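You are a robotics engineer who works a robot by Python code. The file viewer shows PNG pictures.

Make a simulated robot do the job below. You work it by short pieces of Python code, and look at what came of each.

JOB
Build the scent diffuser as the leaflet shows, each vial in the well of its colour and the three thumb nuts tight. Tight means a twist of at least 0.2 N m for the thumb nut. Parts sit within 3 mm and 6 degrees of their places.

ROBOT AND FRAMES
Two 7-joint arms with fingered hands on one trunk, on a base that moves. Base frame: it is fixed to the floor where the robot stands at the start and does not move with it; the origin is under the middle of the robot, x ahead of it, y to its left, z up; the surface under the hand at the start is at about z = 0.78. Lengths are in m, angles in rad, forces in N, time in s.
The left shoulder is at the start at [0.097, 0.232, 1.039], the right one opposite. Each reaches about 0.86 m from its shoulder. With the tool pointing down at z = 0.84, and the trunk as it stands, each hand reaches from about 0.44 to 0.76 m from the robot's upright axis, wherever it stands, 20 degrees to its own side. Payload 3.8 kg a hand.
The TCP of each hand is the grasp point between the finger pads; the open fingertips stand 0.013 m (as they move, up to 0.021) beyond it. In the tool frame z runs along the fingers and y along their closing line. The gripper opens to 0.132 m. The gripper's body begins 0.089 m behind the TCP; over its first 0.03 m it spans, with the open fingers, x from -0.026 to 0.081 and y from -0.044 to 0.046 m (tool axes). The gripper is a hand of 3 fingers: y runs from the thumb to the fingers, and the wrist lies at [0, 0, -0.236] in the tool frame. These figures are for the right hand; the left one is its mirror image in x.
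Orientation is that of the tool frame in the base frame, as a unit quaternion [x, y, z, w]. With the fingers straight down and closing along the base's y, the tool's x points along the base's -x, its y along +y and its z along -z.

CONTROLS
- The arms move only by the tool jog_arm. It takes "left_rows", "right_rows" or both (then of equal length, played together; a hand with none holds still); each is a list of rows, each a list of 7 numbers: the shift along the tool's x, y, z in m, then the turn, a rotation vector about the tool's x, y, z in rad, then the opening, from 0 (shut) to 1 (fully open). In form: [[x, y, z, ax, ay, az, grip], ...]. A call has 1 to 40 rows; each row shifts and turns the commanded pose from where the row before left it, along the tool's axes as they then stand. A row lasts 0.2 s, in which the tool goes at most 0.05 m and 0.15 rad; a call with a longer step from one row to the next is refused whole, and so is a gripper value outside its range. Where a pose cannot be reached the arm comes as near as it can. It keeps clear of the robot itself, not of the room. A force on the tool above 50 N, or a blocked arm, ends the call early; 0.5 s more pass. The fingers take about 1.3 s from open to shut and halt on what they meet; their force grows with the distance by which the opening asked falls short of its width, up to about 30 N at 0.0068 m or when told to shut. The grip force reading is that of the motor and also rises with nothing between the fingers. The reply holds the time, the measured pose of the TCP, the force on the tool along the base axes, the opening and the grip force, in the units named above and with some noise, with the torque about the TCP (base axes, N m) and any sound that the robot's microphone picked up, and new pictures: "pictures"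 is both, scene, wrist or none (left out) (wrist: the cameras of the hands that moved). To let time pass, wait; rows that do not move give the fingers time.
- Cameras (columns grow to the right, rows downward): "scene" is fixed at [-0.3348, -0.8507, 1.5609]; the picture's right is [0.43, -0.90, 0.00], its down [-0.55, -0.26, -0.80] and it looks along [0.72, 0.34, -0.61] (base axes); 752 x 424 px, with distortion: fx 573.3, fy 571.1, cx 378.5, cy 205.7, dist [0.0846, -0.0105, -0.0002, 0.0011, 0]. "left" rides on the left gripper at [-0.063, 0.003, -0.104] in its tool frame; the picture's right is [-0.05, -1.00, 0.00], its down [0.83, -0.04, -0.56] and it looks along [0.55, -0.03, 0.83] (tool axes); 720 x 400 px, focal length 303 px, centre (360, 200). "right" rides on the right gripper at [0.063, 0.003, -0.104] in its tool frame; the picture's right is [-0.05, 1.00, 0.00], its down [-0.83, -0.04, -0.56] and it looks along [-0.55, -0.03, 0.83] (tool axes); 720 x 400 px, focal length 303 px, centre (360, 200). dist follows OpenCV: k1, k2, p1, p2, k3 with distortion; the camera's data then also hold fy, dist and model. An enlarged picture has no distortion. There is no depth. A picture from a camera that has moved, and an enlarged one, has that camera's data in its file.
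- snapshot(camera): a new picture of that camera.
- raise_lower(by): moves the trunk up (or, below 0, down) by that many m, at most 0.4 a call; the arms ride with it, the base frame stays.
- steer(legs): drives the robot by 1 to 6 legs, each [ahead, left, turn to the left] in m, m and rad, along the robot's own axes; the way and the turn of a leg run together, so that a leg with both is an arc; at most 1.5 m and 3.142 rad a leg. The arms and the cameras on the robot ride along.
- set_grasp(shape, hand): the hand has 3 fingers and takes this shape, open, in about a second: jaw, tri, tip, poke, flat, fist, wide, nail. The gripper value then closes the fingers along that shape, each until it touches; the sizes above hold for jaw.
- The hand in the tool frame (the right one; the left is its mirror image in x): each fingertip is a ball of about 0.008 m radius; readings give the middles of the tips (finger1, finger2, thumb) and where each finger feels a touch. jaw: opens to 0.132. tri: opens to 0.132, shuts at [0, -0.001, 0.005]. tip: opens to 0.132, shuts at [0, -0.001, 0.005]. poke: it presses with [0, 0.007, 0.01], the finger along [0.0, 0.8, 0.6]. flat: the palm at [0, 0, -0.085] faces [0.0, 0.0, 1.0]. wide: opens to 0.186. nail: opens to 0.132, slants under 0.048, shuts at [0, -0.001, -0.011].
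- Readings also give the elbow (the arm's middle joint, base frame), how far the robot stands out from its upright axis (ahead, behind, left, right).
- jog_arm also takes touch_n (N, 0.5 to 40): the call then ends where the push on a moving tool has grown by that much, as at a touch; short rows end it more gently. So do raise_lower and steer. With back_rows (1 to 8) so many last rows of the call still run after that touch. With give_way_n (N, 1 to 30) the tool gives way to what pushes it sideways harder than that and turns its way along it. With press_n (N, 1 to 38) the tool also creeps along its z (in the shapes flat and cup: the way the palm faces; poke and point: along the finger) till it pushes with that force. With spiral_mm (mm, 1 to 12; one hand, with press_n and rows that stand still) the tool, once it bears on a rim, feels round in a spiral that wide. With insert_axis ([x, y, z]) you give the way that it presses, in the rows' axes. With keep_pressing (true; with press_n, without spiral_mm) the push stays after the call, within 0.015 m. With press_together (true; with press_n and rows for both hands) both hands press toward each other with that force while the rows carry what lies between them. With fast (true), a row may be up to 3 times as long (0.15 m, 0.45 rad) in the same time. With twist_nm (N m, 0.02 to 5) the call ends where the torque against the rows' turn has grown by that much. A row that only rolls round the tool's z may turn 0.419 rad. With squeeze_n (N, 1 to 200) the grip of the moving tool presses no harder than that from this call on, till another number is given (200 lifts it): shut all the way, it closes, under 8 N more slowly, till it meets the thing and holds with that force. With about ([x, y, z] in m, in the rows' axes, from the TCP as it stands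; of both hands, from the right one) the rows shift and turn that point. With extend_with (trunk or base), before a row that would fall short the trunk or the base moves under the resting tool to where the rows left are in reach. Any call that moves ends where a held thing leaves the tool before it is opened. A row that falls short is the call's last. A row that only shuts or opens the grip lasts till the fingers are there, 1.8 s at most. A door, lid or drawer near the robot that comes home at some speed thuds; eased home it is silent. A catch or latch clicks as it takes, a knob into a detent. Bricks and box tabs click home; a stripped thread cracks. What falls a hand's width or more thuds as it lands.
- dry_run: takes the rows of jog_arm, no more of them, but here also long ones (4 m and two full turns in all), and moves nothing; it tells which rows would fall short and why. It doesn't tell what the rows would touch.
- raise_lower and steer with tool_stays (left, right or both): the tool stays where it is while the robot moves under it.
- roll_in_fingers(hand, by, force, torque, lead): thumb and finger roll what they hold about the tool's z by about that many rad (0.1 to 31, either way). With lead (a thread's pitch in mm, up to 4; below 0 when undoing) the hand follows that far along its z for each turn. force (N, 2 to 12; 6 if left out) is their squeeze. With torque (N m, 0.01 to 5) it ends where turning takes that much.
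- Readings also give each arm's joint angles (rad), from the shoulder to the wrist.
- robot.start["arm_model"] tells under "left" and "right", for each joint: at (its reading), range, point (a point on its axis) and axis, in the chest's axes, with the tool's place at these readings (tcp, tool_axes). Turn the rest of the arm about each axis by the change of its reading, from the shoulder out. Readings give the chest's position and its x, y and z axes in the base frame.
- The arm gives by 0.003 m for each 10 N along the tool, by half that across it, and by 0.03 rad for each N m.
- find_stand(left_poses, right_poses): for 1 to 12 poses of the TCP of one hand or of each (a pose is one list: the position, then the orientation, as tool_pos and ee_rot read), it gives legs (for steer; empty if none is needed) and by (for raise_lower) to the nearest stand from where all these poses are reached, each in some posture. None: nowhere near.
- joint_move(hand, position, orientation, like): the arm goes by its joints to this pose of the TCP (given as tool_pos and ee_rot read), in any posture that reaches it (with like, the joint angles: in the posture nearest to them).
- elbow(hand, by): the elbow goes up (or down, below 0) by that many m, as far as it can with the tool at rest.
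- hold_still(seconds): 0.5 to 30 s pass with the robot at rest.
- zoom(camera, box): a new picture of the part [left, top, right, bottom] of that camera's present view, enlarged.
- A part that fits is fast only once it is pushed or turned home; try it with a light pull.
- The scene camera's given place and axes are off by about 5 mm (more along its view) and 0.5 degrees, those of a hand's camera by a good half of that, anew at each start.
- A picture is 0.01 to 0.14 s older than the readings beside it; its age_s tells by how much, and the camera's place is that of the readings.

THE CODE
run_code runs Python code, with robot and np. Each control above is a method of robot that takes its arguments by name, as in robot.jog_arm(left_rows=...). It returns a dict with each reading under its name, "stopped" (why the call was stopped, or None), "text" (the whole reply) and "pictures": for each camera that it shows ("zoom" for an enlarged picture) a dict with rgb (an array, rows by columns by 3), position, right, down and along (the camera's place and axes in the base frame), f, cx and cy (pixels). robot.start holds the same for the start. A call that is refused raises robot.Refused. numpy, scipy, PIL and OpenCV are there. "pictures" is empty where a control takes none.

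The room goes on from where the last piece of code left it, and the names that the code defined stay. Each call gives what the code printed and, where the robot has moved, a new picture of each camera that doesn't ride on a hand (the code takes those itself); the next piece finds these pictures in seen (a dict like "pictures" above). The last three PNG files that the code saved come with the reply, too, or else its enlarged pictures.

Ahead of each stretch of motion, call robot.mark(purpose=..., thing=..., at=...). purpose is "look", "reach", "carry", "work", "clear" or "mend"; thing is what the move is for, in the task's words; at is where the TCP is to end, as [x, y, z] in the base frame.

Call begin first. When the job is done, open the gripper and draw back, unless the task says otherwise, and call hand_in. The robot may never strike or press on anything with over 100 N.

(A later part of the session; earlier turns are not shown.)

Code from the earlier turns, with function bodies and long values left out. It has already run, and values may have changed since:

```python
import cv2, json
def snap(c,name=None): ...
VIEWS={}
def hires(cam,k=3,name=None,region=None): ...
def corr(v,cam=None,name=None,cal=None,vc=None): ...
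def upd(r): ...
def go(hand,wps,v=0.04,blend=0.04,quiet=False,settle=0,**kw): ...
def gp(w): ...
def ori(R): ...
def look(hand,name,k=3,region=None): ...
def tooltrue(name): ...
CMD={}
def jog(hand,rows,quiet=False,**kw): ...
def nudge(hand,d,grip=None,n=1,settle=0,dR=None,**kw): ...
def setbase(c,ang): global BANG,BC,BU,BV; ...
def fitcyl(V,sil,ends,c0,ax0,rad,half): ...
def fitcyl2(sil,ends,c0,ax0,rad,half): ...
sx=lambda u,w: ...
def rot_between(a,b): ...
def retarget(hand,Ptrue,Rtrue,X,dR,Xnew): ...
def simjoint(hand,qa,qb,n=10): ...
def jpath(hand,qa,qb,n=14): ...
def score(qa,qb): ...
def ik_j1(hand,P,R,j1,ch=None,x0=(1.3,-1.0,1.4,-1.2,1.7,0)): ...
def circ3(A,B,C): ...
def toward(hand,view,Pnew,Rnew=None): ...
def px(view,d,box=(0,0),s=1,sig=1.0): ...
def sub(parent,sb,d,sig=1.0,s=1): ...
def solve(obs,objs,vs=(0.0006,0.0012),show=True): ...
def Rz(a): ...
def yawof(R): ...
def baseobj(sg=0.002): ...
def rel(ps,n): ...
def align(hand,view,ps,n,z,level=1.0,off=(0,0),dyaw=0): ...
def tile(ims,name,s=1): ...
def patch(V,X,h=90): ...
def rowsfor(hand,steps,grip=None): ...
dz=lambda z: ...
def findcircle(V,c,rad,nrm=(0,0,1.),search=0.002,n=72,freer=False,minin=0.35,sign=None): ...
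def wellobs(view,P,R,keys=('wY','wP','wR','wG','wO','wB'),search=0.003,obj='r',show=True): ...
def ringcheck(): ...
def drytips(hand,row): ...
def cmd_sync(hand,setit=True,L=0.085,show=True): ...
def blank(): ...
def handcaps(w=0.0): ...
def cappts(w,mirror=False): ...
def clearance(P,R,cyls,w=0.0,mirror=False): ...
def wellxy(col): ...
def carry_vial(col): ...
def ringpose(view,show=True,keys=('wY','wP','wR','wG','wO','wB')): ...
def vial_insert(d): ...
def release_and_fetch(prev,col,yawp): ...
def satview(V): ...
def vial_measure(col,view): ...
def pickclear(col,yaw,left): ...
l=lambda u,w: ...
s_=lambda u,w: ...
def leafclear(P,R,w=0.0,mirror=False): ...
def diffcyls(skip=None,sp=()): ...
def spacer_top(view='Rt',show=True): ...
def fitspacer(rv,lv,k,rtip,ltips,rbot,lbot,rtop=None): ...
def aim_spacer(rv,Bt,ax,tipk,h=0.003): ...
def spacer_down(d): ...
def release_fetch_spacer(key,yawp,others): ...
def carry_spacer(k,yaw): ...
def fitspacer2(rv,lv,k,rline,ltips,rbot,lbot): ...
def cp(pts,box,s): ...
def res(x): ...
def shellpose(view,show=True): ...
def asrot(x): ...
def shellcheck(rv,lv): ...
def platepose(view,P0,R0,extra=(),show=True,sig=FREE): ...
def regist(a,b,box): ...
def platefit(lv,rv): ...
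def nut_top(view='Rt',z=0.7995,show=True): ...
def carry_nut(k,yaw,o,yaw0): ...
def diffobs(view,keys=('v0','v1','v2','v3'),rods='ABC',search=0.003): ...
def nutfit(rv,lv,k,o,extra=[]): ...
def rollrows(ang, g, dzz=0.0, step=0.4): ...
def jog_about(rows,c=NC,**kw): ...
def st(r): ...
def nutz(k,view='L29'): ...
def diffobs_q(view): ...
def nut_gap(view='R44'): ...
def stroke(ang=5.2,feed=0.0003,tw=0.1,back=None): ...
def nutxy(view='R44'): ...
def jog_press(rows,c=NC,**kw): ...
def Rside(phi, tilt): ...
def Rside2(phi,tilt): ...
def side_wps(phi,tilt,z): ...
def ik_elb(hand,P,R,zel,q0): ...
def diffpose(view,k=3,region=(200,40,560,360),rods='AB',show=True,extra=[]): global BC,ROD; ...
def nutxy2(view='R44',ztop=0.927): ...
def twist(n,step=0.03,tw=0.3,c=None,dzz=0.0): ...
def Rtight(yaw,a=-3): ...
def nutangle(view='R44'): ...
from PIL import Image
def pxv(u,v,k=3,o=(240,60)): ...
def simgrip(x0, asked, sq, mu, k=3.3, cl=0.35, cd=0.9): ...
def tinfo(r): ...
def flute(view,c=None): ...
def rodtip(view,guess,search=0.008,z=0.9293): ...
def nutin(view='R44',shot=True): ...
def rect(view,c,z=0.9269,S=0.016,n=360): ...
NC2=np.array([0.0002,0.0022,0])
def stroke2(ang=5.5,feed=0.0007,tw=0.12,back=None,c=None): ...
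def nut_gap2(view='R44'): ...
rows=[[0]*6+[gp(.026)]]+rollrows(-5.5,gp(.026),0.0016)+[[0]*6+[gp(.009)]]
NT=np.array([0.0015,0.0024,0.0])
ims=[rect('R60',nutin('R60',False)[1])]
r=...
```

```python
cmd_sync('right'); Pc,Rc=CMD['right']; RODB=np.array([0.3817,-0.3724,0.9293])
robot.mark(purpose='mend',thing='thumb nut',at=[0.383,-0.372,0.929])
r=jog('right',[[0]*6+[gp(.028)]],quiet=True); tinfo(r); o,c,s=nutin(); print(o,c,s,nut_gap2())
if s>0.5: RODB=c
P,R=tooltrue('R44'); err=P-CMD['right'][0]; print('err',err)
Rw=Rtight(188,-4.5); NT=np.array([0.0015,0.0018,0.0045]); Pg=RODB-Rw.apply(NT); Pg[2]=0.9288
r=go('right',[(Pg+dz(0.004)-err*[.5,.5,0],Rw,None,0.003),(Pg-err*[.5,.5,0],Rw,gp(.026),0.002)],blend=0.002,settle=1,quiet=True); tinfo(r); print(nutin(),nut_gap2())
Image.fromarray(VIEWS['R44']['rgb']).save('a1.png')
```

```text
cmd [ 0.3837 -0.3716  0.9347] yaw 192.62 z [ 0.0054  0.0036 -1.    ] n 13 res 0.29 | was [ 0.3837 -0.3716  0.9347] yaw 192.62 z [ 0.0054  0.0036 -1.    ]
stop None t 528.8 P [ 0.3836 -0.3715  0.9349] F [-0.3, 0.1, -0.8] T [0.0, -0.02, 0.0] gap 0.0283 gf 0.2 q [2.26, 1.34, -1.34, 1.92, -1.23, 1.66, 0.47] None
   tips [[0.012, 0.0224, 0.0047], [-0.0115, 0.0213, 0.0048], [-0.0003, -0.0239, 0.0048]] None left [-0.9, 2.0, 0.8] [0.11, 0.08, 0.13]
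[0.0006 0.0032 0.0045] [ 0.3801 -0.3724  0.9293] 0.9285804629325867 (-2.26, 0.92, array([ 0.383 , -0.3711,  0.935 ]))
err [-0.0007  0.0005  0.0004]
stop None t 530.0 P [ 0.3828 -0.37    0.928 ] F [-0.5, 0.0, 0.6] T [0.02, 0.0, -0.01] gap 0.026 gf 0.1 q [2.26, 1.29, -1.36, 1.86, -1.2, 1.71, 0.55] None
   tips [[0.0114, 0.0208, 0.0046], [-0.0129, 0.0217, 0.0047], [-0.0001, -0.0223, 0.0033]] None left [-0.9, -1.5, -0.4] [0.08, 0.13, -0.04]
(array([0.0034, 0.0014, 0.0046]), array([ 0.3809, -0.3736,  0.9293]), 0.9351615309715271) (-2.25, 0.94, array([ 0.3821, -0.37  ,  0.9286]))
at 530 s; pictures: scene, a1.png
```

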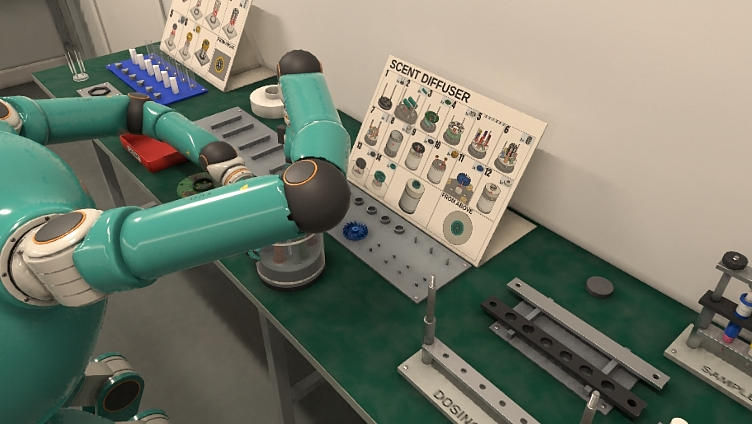

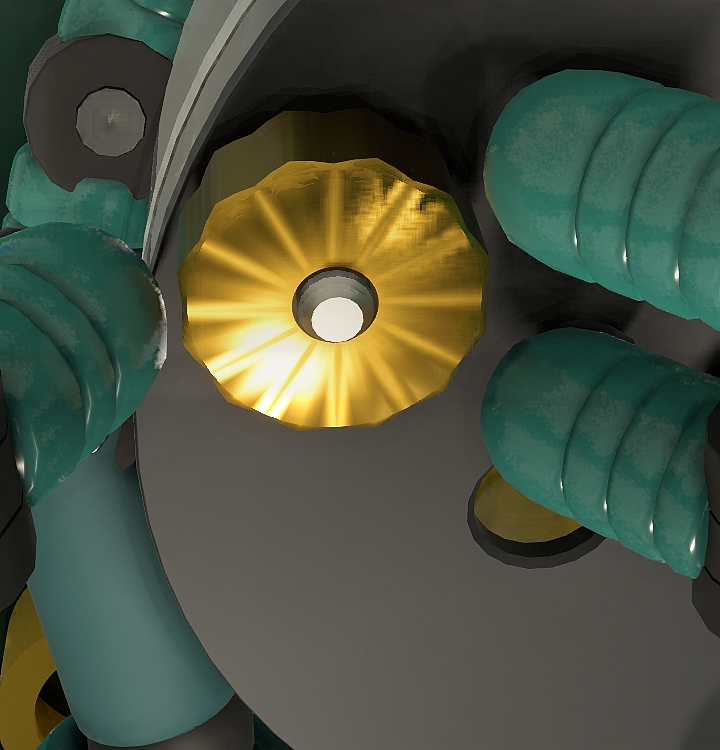

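```python
robot.mark(purpose='work',thing='thumb nut',at=[0.382,-0.3715,0.9283])
r=jog_about([[0.0014,0,0,0,0,0,gp(.022)],[0]*6+[gp(.005)],[0]*6+[gp(.005)],[0]*6+[gp(.005)]],c=NT,squeeze_n=17); tinfo(r); print(nutin('R60'),nut_gap2('R60'))
Image.fromarray(VIEWS['R60']['rgb']).save('a1.png')
```

```text
stop None t 531.5 P [ 0.3812 -0.3698  0.9387] F [0.0, 0.6, 21.3] T [-0.14, 0.03, -0.03] gap 0.0077 gf 14.6 q [2.27, 1.29, -1.36, 1.85, -1.2, 1.73, 0.55] None
   tips [[0.0119, 0.0041, 0.0021], [-0.0126, 0.0031, 0.0013], [-0.0003, -0.0014, -0.0012]] [None, None, [0.0011, -0.0026, 0.0094]] left [0.9, -3.0, -0.1] [-0.13, 0.27, -0.01]
(array([0.0009, 0.0027, 0.0047]), array([ 0.3788, -0.3715,  0.9293]), 0.8868464827537537) (-2.28, 0.96, array([ 0.3817, -0.3702,  0.9385]))
at 534 s; pictures: scene, a1.png
```

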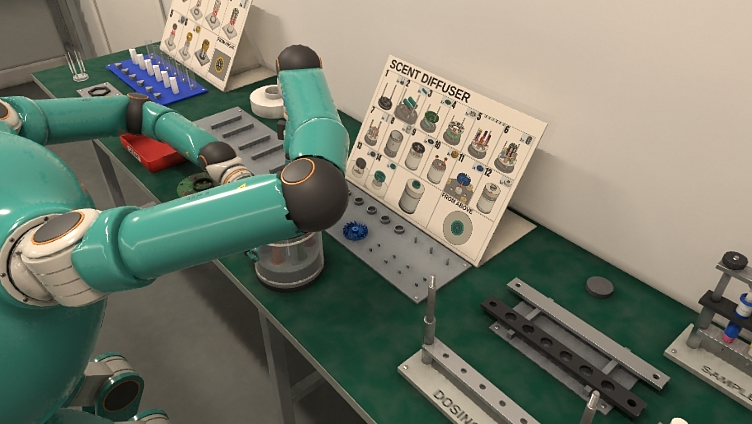

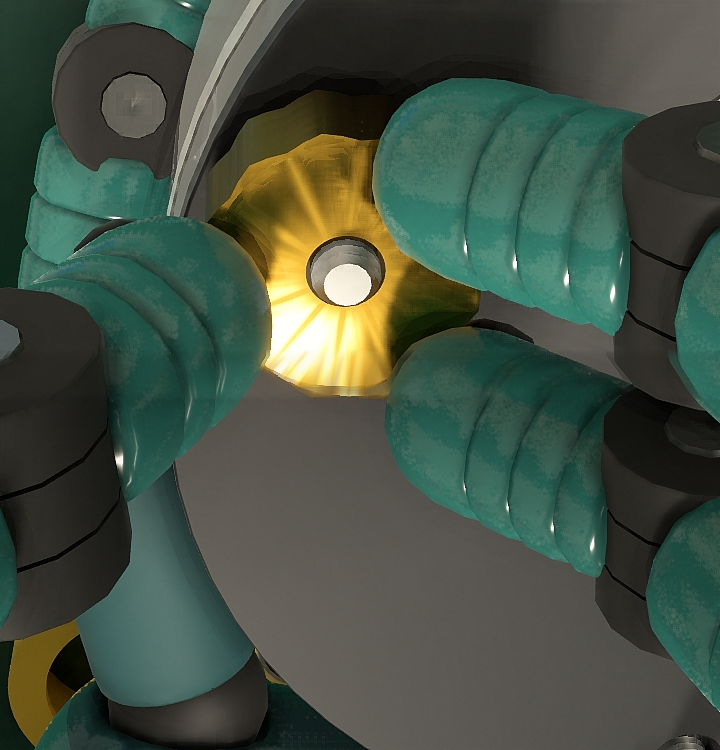

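```python
robot.mark(purpose='mend',thing='thumb nut',at=[0.381,-0.371,0.936])
r=nudge('right',[0,0,0.008],grip=gp(.028),n=2,settle=1,quiet=True); tinfo(r); print(nutin(),nut_gap2())
look('right','R62',4,(180,40,540,340)); Image.fromarray(VIEWS['R62']['rgb']).save('a1.png')
r2=robot.snapshot(camera='left'); Image.fromarray(r2['pictures']['left']['rgb']).save('a2.png')
```

```text
stop None t 535.2 P [ 0.381  -0.3711  0.9362] F [-0.2, 0.3, 0.1] T [0.0, -0.02, -0.01] gap 0.0275 gf 0.1 q [2.27, 1.29, -1.36, 1.85, -1.2, 1.73, 0.54] None
   tips [[0.0119, 0.0228, 0.005], [-0.0118, 0.0217, 0.005], [-0.0002, -0.0233, 0.0041]] None left [-0.4, 0.2, 0.4] [0.06, 0.08, -0.06]
(array([0.    , 0.0019, 0.0047]), array([ 0.3792, -0.3707,  0.9293]), 0.939041018486023) (-2.27, 0.94, array([ 0.3814, -0.3704,  0.937 ]))
at 535 s; pictures: scene, a1.png, a2.png
```

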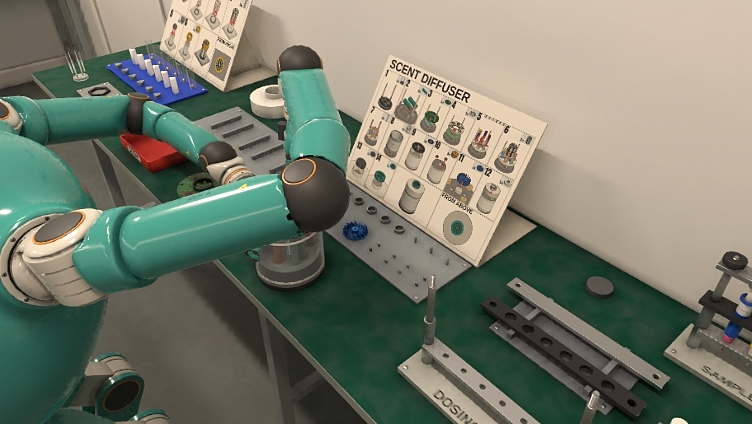

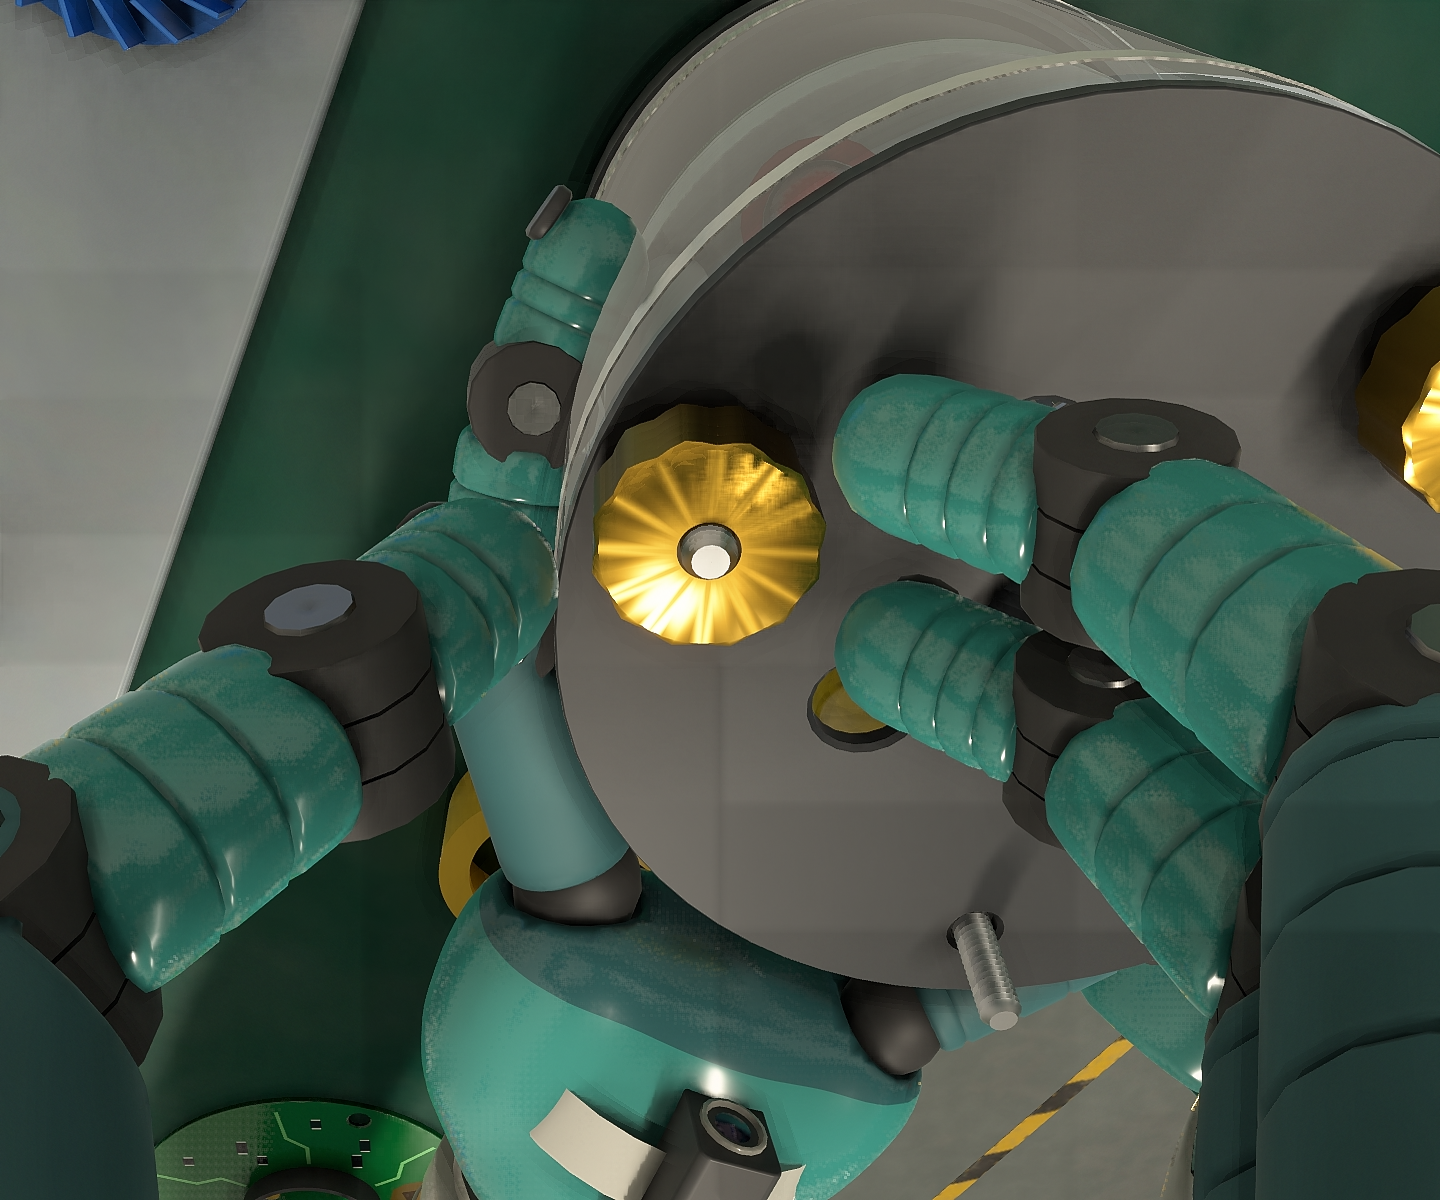

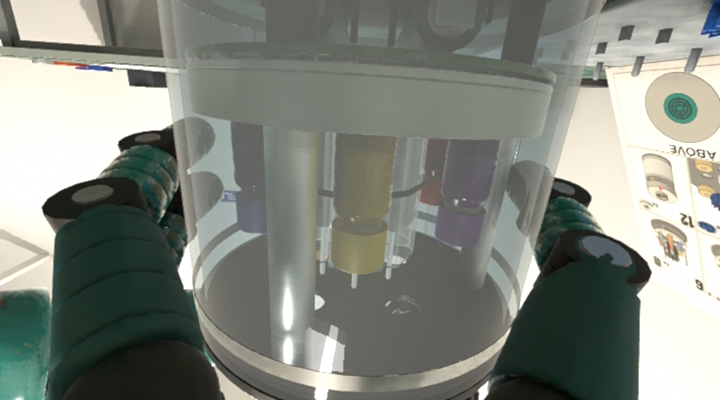

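```python
o,RODB,s=nutin('R44',False); P,R=tooltrue('R44'); err=P-CMD['right'][0]; print('err',err)
Rw=Rtight(188,-2); NT=np.array([0.0012,0.0022,0.0045]); Pg=RODB-Rw.apply(NT); Pg[2]=0.9299
robot.mark(purpose='work',thing='thumb nut',at=[float(x) for x in Pg])
r=go('right',[(Pg-err*[.7,.7,0],Rw,gp(.028),0.003)],settle=1,quiet=True); tinfo(r); print(nutin(),tooltrue('R44')[0])
r=jog('right',[[0]*6+[gp(.009)]],squeeze_n=8,quiet=True); tinfo(r); print(nutin('R60'),nut_gap2('R60'))
Image.fromarray(VIEWS['R60']['rgb']).save('a1.png')
```

```text
err [-0.0011  0.0018  0.0002]
stop None t 536.3 P [ 0.3806 -0.3703  0.9297] F [-0.5, 0.0, 0.5] T [0.01, -0.01, -0.04] gap 0.0275 gf 0.1 q [2.25, 1.31, -1.35, 1.89, -1.22, 1.69, 0.56] None
   tips [[0.0119, 0.0228, 0.005], [-0.0118, 0.0217, 0.005], [-0.0002, -0.0233, 0.0041]] None left [1.0, -0.3, -0.1] [0.04, 0.17, -0.03]
(array([0.0016, 0.0008, 0.0045]), array([ 0.3808, -0.3721,  0.9293]), 0.9098489880561829) [ 0.3816 -0.3704  0.9301]
stop None t 537.8 P [ 0.381  -0.371   0.9367] F [-2.5, -2.5, 21.5] T [-0.16, 0.01, 0.05] gap 0.0116 gf 8.1 q [2.26, 1.31, -1.34, 1.88, -1.22, 1.7, 0.56] None
   tips [[0.0121, 0.0127, 0.004], [-0.0126, 0.0114, 0.0047], [0.0004, -0.0092, 0.0009]] None left [-0.7, 1.2, -0.1] [0.16, 0.33, 0.0]
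(array([0.0007, 0.0019, 0.0046]), array([ 0.3798, -0.3711,  0.9293]), 0.8306031227111816) (-2.34, 0.85, array([ 0.3817, -0.3701,  0.937 ]))
at 540 s; pictures: scene, a1.png
```

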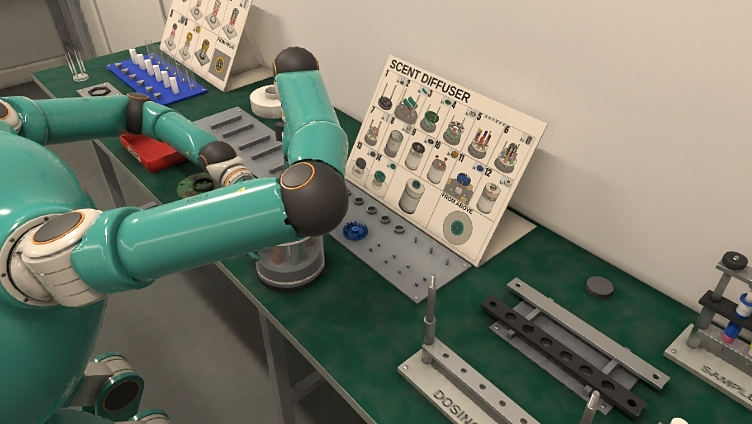

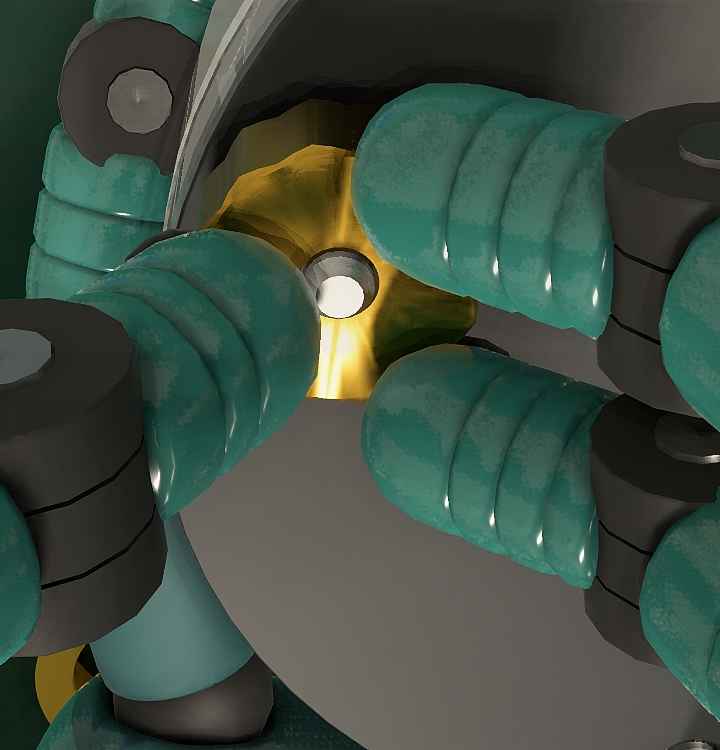

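```python
robot.mark(purpose='mend',thing='thumb nut',at=[0.382,-0.371,0.928])
r=nudge('right',[0,0,0.004],grip=gp(.024),n=2,settle=1,quiet=True); tinfo(r); o,RODB,s=nutin(); print(o,RODB,s,nut_gap2())
NT=np.array([0.0010,0.0022,0.0045]); P,R=tooltrue('R44'); d=R.apply([o[0]-NT[0],o[1]-NT[1],0]); d[2]=0.9283-CMD['right'][0][2]; print(d)
Pc=CMD['right'][0]
r=go('right',[(Pc+d*[1,1,0.4],None,None,0.002),(Pc+d,None,None,0.0015)],blend=0.001,settle=1,quiet=True); tinfo(r); print(nutin(),tooltrue('R44')[0])
Image.fromarray(VIEWS['R44']['rgb']).save('a1.png')
```

```text
stop None t 541.6 P [ 0.3818 -0.3709  0.9323] F [-0.3, -0.4, 0.1] T [-0.05, -0.01, 0.01] gap 0.0242 gf 0.0 q [2.26, 1.31, -1.35, 1.89, -1.22, 1.69, 0.56] None
   tips [[0.0132, 0.0186, 0.0054], [-0.0124, 0.0191, 0.0045], [-0.0001, -0.0202, 0.0038]] None left [-0.4, -1.1, 0.9] [0.04, 0.13, -0.01]
[0.0011 0.0019 0.0046] [ 0.3795 -0.3719  0.9293] 0.9340541362762451 (-2.25, 0.97, array([ 0.3814, -0.3706,  0.9327]))
[ 0.0003 -0.     -0.0056]
stop None t 542.7 P [ 0.3815 -0.3716  0.9281] F [-0.6, 0.0, -0.4] T [0.01, 0.04, 0.0] gap 0.0242 gf 0.0 q [2.25, 1.32, -1.35, 1.9, -1.23, 1.68, 0.56] None
   tips [[0.0118, 0.0198, 0.0052], [-0.0117, 0.0204, 0.0051], [-0.0003, -0.0206, 0.0036]] None left [0.6, -0.8, -0.3] [0.09, 0.18, -0.04]
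(array([0.0009, 0.0006, 0.0045]), array([ 0.3809, -0.3725,  0.9293]), 0.9090481996536255) [ 0.3816 -0.3715  0.9284]
at 543 s; pictures: scene, a1.png
```

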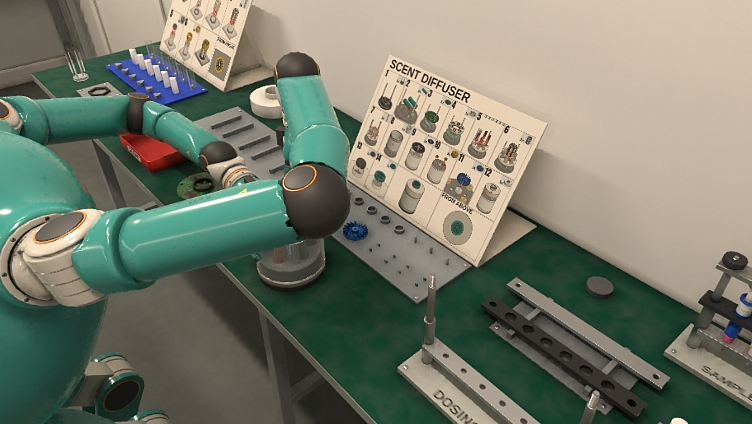

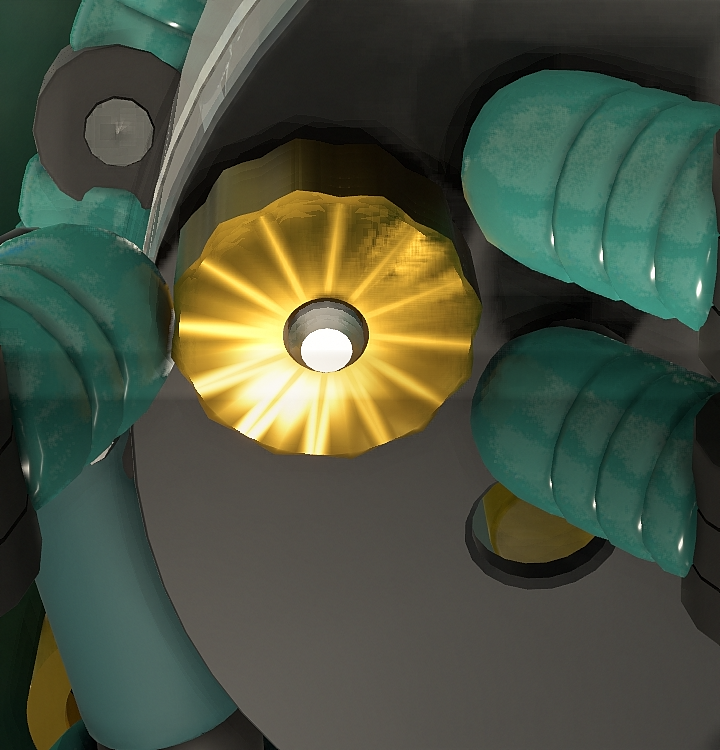

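```python
robot.mark(purpose='work',thing='thumb nut',at=[0.382,-0.371,0.927])
r=jog_about([[0,-0.0011,0.0008,0,0,0,gp(.024)],[0]*6+[gp(.010)]],c=NT,squeeze_n=6); tinfo(r); print(nutin('R60'),nut_gap2('R60'))
Image.fromarray(VIEWS['R60']['rgb']).save('a1.png')
```

```text
stop None t 544.1 P [ 0.3823 -0.3701  0.9283] F [1.6, -1.7, 7.2] T [-0.01, -0.05, -0.06] gap 0.0147 gf 3.7 q [2.25, 1.31, -1.35, 1.9, -1.23, 1.68, 0.56] None
   tips [[0.0125, 0.0148, 0.0049], [-0.0118, 0.0132, 0.0042], [0.0012, -0.0153, 0.0025]] None left [-1.6, -0.7, -0.3] [0.06, 0.18, 0.03]
(array([0.0007, 0.0031, 0.0046]), array([ 0.3789, -0.3712,  0.9293]), 0.9345271587371826) (-2.27, 0.94, array([ 0.382 , -0.3701,  0.9295]))
at 544 s; pictures: scene, a1.png
```

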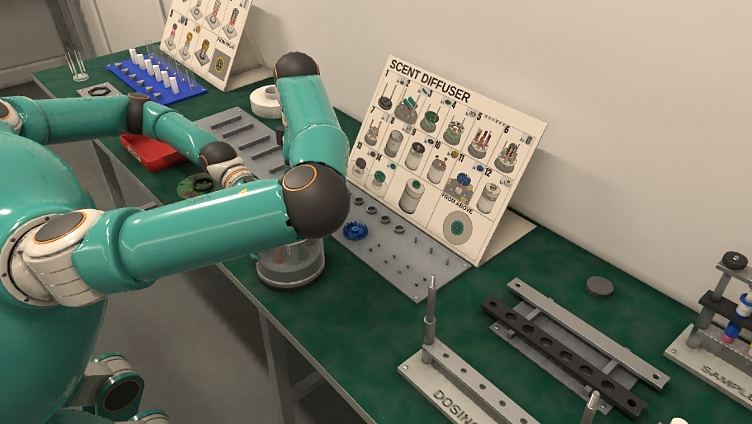

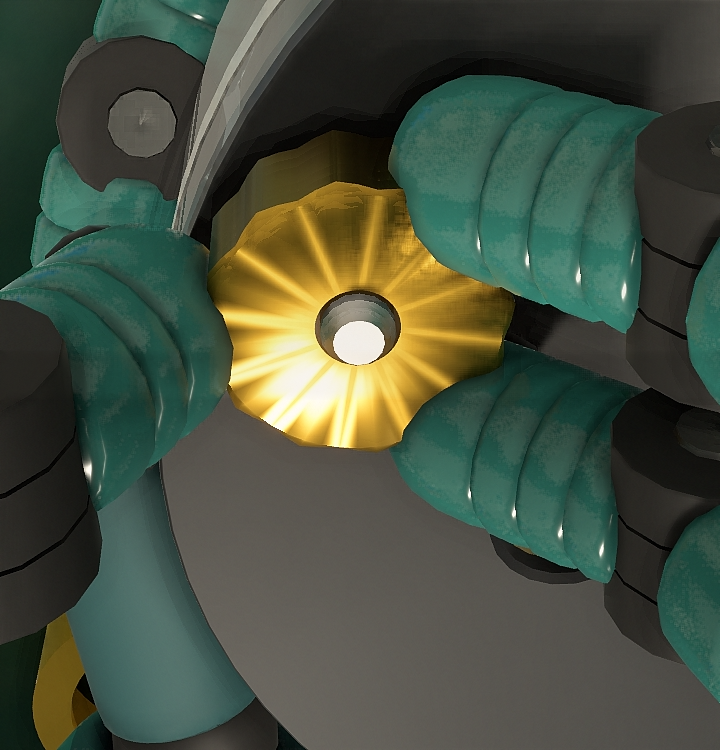

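```python
for i in range(2):
    r=upd(robot.hold_still(seconds=0.5)); tinfo(r)
print(r['text'])
look('right','R61',6,(300,130,420,240)); Image.fromarray(VIEWS['R61']['rgb']).save('a1.png')
snap('scene'); v,_=hires('scene',6,'S91',(235,190,355,300)); Image.fromarray(v['rgb']).save('a2.png')
v,_=hires('left',3,'L91',(380,240,720,400)); Image.fromarray(v['rgb']).save('a3.png')
```

```text
stop None t 544.6 P [ 0.382  -0.3702  0.9281] F [0.0, -0.8, 2.0] T [0.0, -0.03, 0.04] gap 0.0136 gf 3.4 q [2.25, 1.31, -1.35, 1.9, -1.23, 1.68, 0.56] None
   tips [[0.0125, 0.0148, 0.0049], [-0.0121, 0.0132, 0.0049], [0.0003, -0.0162, 0.0036]] [[0.0091, 0.0116, 0.005], None, None] left [1.2, 4.4, -0.7] [-0.14, 0.12, 0.04]
stop None t 545.1 P [ 0.3819 -0.3703  0.9279] F [0.0, -1.1, 4.9] T [-0.05, -0.04, 0.05] gap 0.0139 gf 3.2 q [2.25, 1.31, -1.35, 1.9, -1.23, 1.68, 0.56] None
   tips [[0.0125, 0.0148, 0.0049], [-0.0118, 0.0132, 0.0049], [0.0003, -0.0162, 0.0036]] None left [-1.4, 0.7, -0.4] [0.1, 0.2, 0.02]
clock: 545.1
left_tool_pos: [0.3301, -0.3515, 0.8625]
left_ee_rot: [-0.44, 0.66, -0.331, -0.511]
left_force: [-1.4, 0.7, -0.4]
left_mean force: [-0.29, 2.66, 0.01]
left_wrist_torque: [0.1, 0.2, 0.02]
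left_finger_gap: 0.114
left_finger_force: 13.9
left_shape: wide
left_fingertips: [[-0.0111, 0.0661, 0.0051], [0.0113, 0.0656, 0.0027], [0.0003, -0.0702, 0.0027]]
left_joint angles: [1.627, 0.71, -1.183, 1.936, -1.787, 0.318, 1.461]
left_elbow: [0.5047, 0.1474, 0.9186]
right_tool_pos: [0.3819, -0.3703, 0.9279]
right_ee_rot: [0.753, -0.658, -0.01, 0.014]
right_force: [0.0, -1.1, 4.9]
right_mean force: [0.06, -1.06, 4.21]
right_wrist_torque: [-0.05, -0.04, 0.05]
right_finger_gap: 0.0139
right_finger_force: 3.2
right_shape: tip
right_fingertips: [[0.0125, 0.0148, 0.0049], [-0.0118, 0.0132, 0.0049], [0.0003, -0.0162, 0.0036]]
right_joint angles: [2.248, 1.314, -1.347, 1.897, -1.227, 1.681, 0.565]
right_elbow: [0.1448, -0.5395, 1.1305]
trunk travel left (down, up): [-0.328, 0.154]
robot x, y, heading: [0.019, -0.0019, -0.403]
stands out: [0.536, 0.283, 0.383, 0.509]
chest position: [0.0651, -0.0247, 1.0287]
chest axes: [[0.7915, -0.335, -0.5111], [0.3897, 0.9209, -0.0001], [0.4707, -0.1991, 0.8595]]
at 545 s; pictures: scene, a1.png, a2.png, a3.png
```

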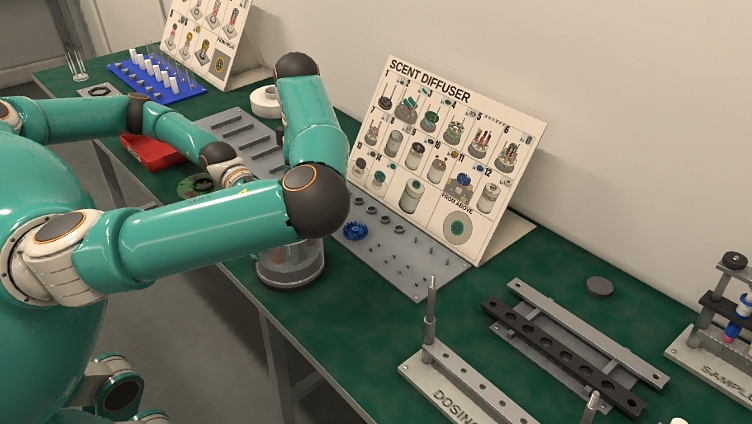

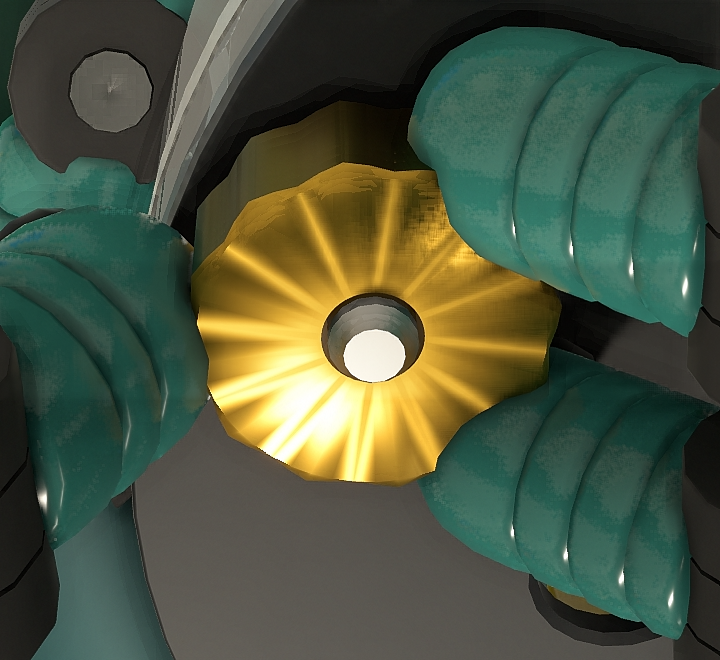

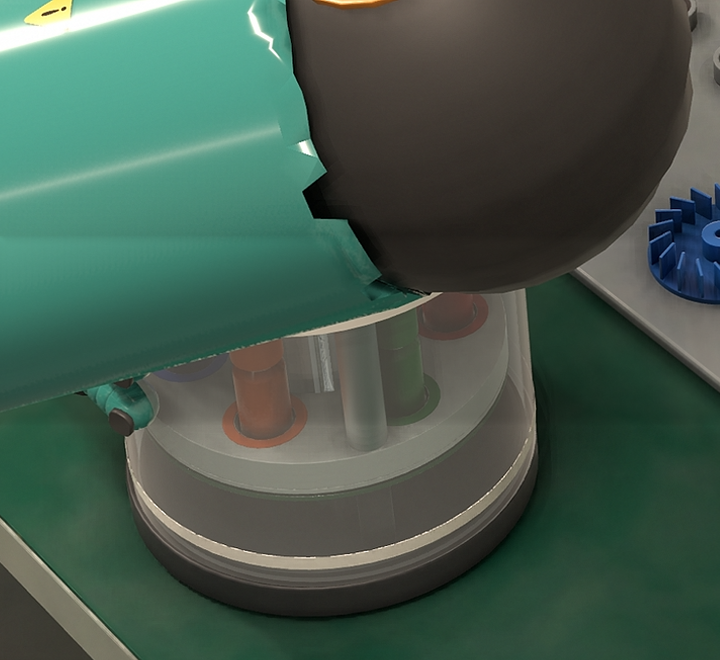

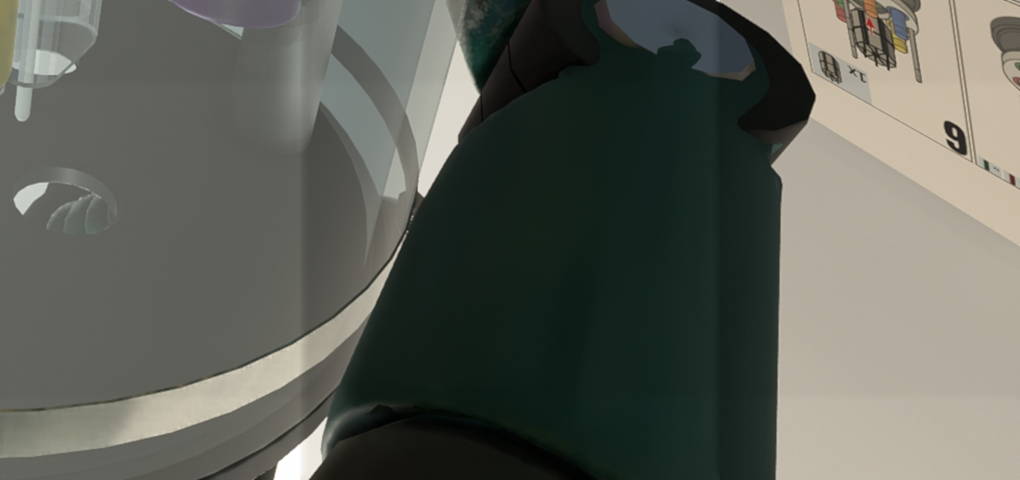

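```python
def twist2(n,step,tw,g,sq=None,dzz=0.0,c=None):
    R=CMD['right'][1]; rv=R.inv().apply([0,0,-step]); sh=R.inv().apply([0,0,dzz/n]); c=NT if c is None else c; kw={} if sq is None else {'squeeze_n':sq}
    r=jog_about([[*map(float,sh),*map(float,rv),gp(g)]]*n,c=c,twist_nm=tw,**kw); tinfo(r); print('   ',ori(CMD['right'][1]),'left touch',r.get('left_touch') is not None); return r
NT=np.array([0.0008,0.0026,0.0045])
r=twist2(4,0.13,0.22,0.009,sq=10); print(nutin('R63'),nut_gap2('R63'))
Image.fromarray(cv2.resize(np.hstack([rect(v,nutin(v,False)[1]) for v in('R61','R63')]),None,fx=2,fy=2,interpolation=cv2.INTER_CUBIC)).save('a1.png')
```

```text
stop None t 546.5 P [ 0.3819 -0.3713  0.9298] F [-1.8, -2.7, 5.3] T [0.01, 0.07, 0.06] gap 0.0139 gf 10.1 q [2.27, 1.32, -1.39, 1.89, -1.21, 1.66, 1.06] None
   tips [[0.0117, 0.0134, 0.0053], [-0.0116, 0.0129, 0.0054], [-0.0007, -0.0125, 0.0023]] [[0.0095, 0.0125, 0.0047], [-0.0091, 0.01, 0.0053], [-0.0008, -0.0085, 0.0019]] left [0.1, 5.2, 0.1] [-0.18, 0.13, 0.06]
    yaw 158.21 z [-0.0324  0.013  -0.9994] left touch True
(array([0.0011, 0.0036, 0.0046]), array([ 0.378 , -0.3706,  0.9293]), 0.9055521488189697) (-2.29, 0.93, array([ 0.382 , -0.371 ,  0.9304]))
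at 546 s; pictures: scene, a1.png
```

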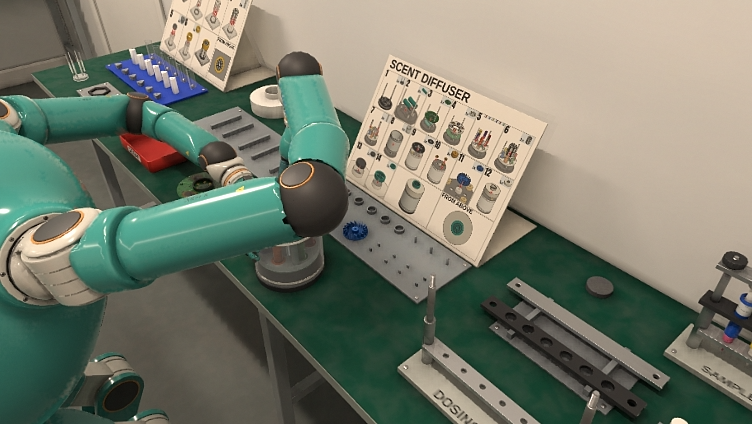

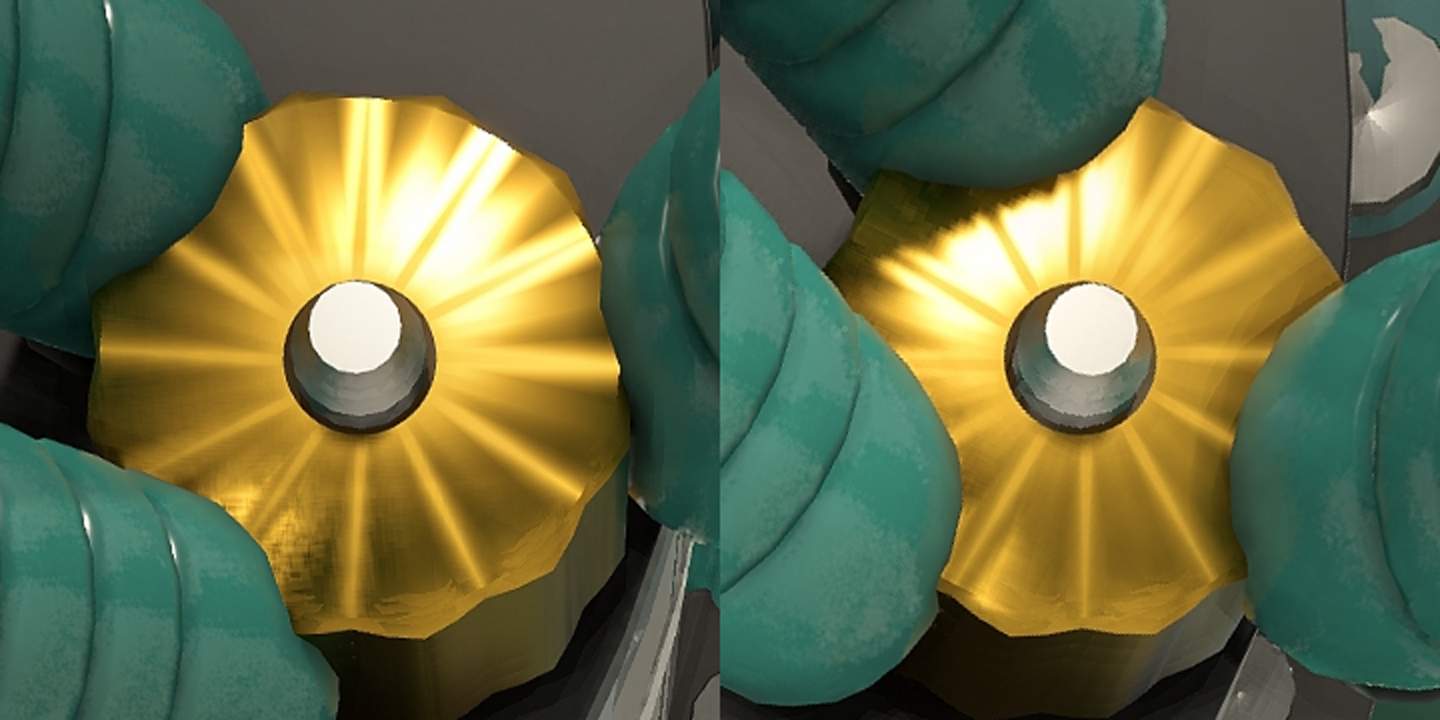

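```python
NT=np.array([0.001,0.003,0.0045])
r=twist2(6,0.13,0.2,0.009,sq=10); print(nutin('R64'),nut_gap2('R64'))
Image.fromarray(cv2.resize(np.hstack([rect(v,nutin(v,False)[1]) for v in('R63','R64')]),None,fx=2,fy=2,interpolation=cv2.INTER_CUBIC)).save('a1.png')
```

```text
stop None t 548.2 P [ 0.3804 -0.3731  0.9363] F [-0.5, 0.0, 13.0] T [-0.12, -0.02, 0.07] gap 0.0122 gf 10.1 q [2.33, 1.35, -1.44, 1.9, -1.18, 1.61, 1.81] None
   tips [[0.012, 0.0102, 0.003], [-0.0116, 0.0084, 0.0032], [0.0, -0.0104, 0.0009]] [[0.0092, 0.009, 0.0106], [-0.009, 0.0084, 0.0112], [0.0004, -0.011, 0.0106]] left [2.0, 3.0, -0.5] [-0.15, 0.18, -0.05]
    yaw 113.52 z [-0.0139  0.032  -0.9994] left touch True
(array([0.0009, 0.0008, 0.0045]), array([ 0.3793, -0.3722,  0.9293]), 0.5199609398841858) (-2.6, 0.76, array([ 0.3805, -0.3728,  0.9368]))
at 551 s; pictures: scene, a1.png
```

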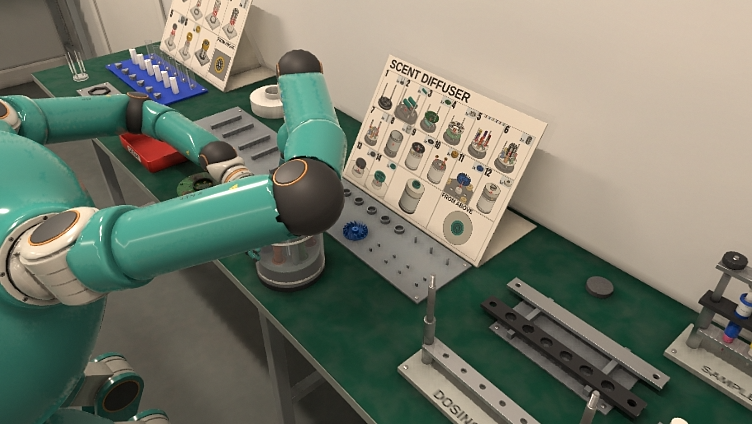

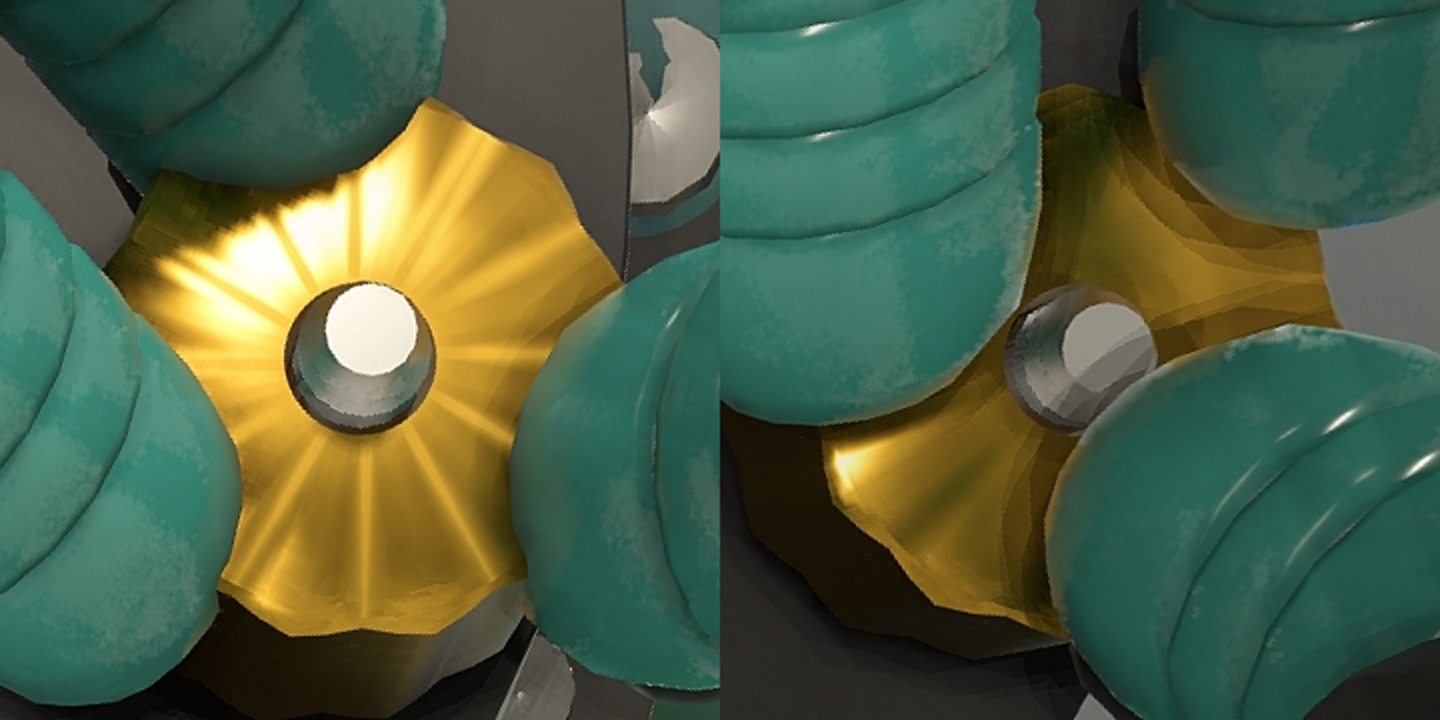

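```python
NT=np.array([0.0005,0.0015,0.0045])
r=twist2(7,0.14,0.17,0.0105,sq=10); print(nutin('R65'),nut_gap2('R65'))
Image.fromarray(cv2.resize(np.hstack([rect(v,nutin(v,False)[1]) for v in('R64','R65')]),None,fx=2,fy=2,interpolation=cv2.INTER_CUBIC)).save('a1.png')
```

```text
stop stopped in row 3 (right hand): the torque grew by the amount asked; the commanded pose is now the measured one t 554.9 P [ 0.3812 -0.3714  0.9382] F [-0.5, -0.2, 5.8] T [-0.04, 0.04, 0.0] gap 0.0103 gf 7.2 q [2.34, 1.37, -1.45, 1.91, -1.18, 1.6, 2.16] None
   tips [[0.0118, 0.0115, 0.0043], [-0.0121, 0.0091, 0.0036], [0.0001, -0.0117, 0.0026]] [[0.0085, 0.0095, 0.0123], [-0.0072, 0.008, 0.0127], [-0.0038, -0.012, 0.0129]] left [0.8, 3.9, -0.8] [-0.13, 0.14, 0.04]
    yaw 93.79 z [ 0.0045  0.0338 -0.9994] left touch True
(array([0.0006, 0.0001, 0.0045]), array([ 0.3806, -0.3711,  0.9293]), 0.6074046492576599) (-2.53, 0.76, array([ 0.3812, -0.3713,  0.9388]))
at 555 s; pictures: scene, a1.png
```

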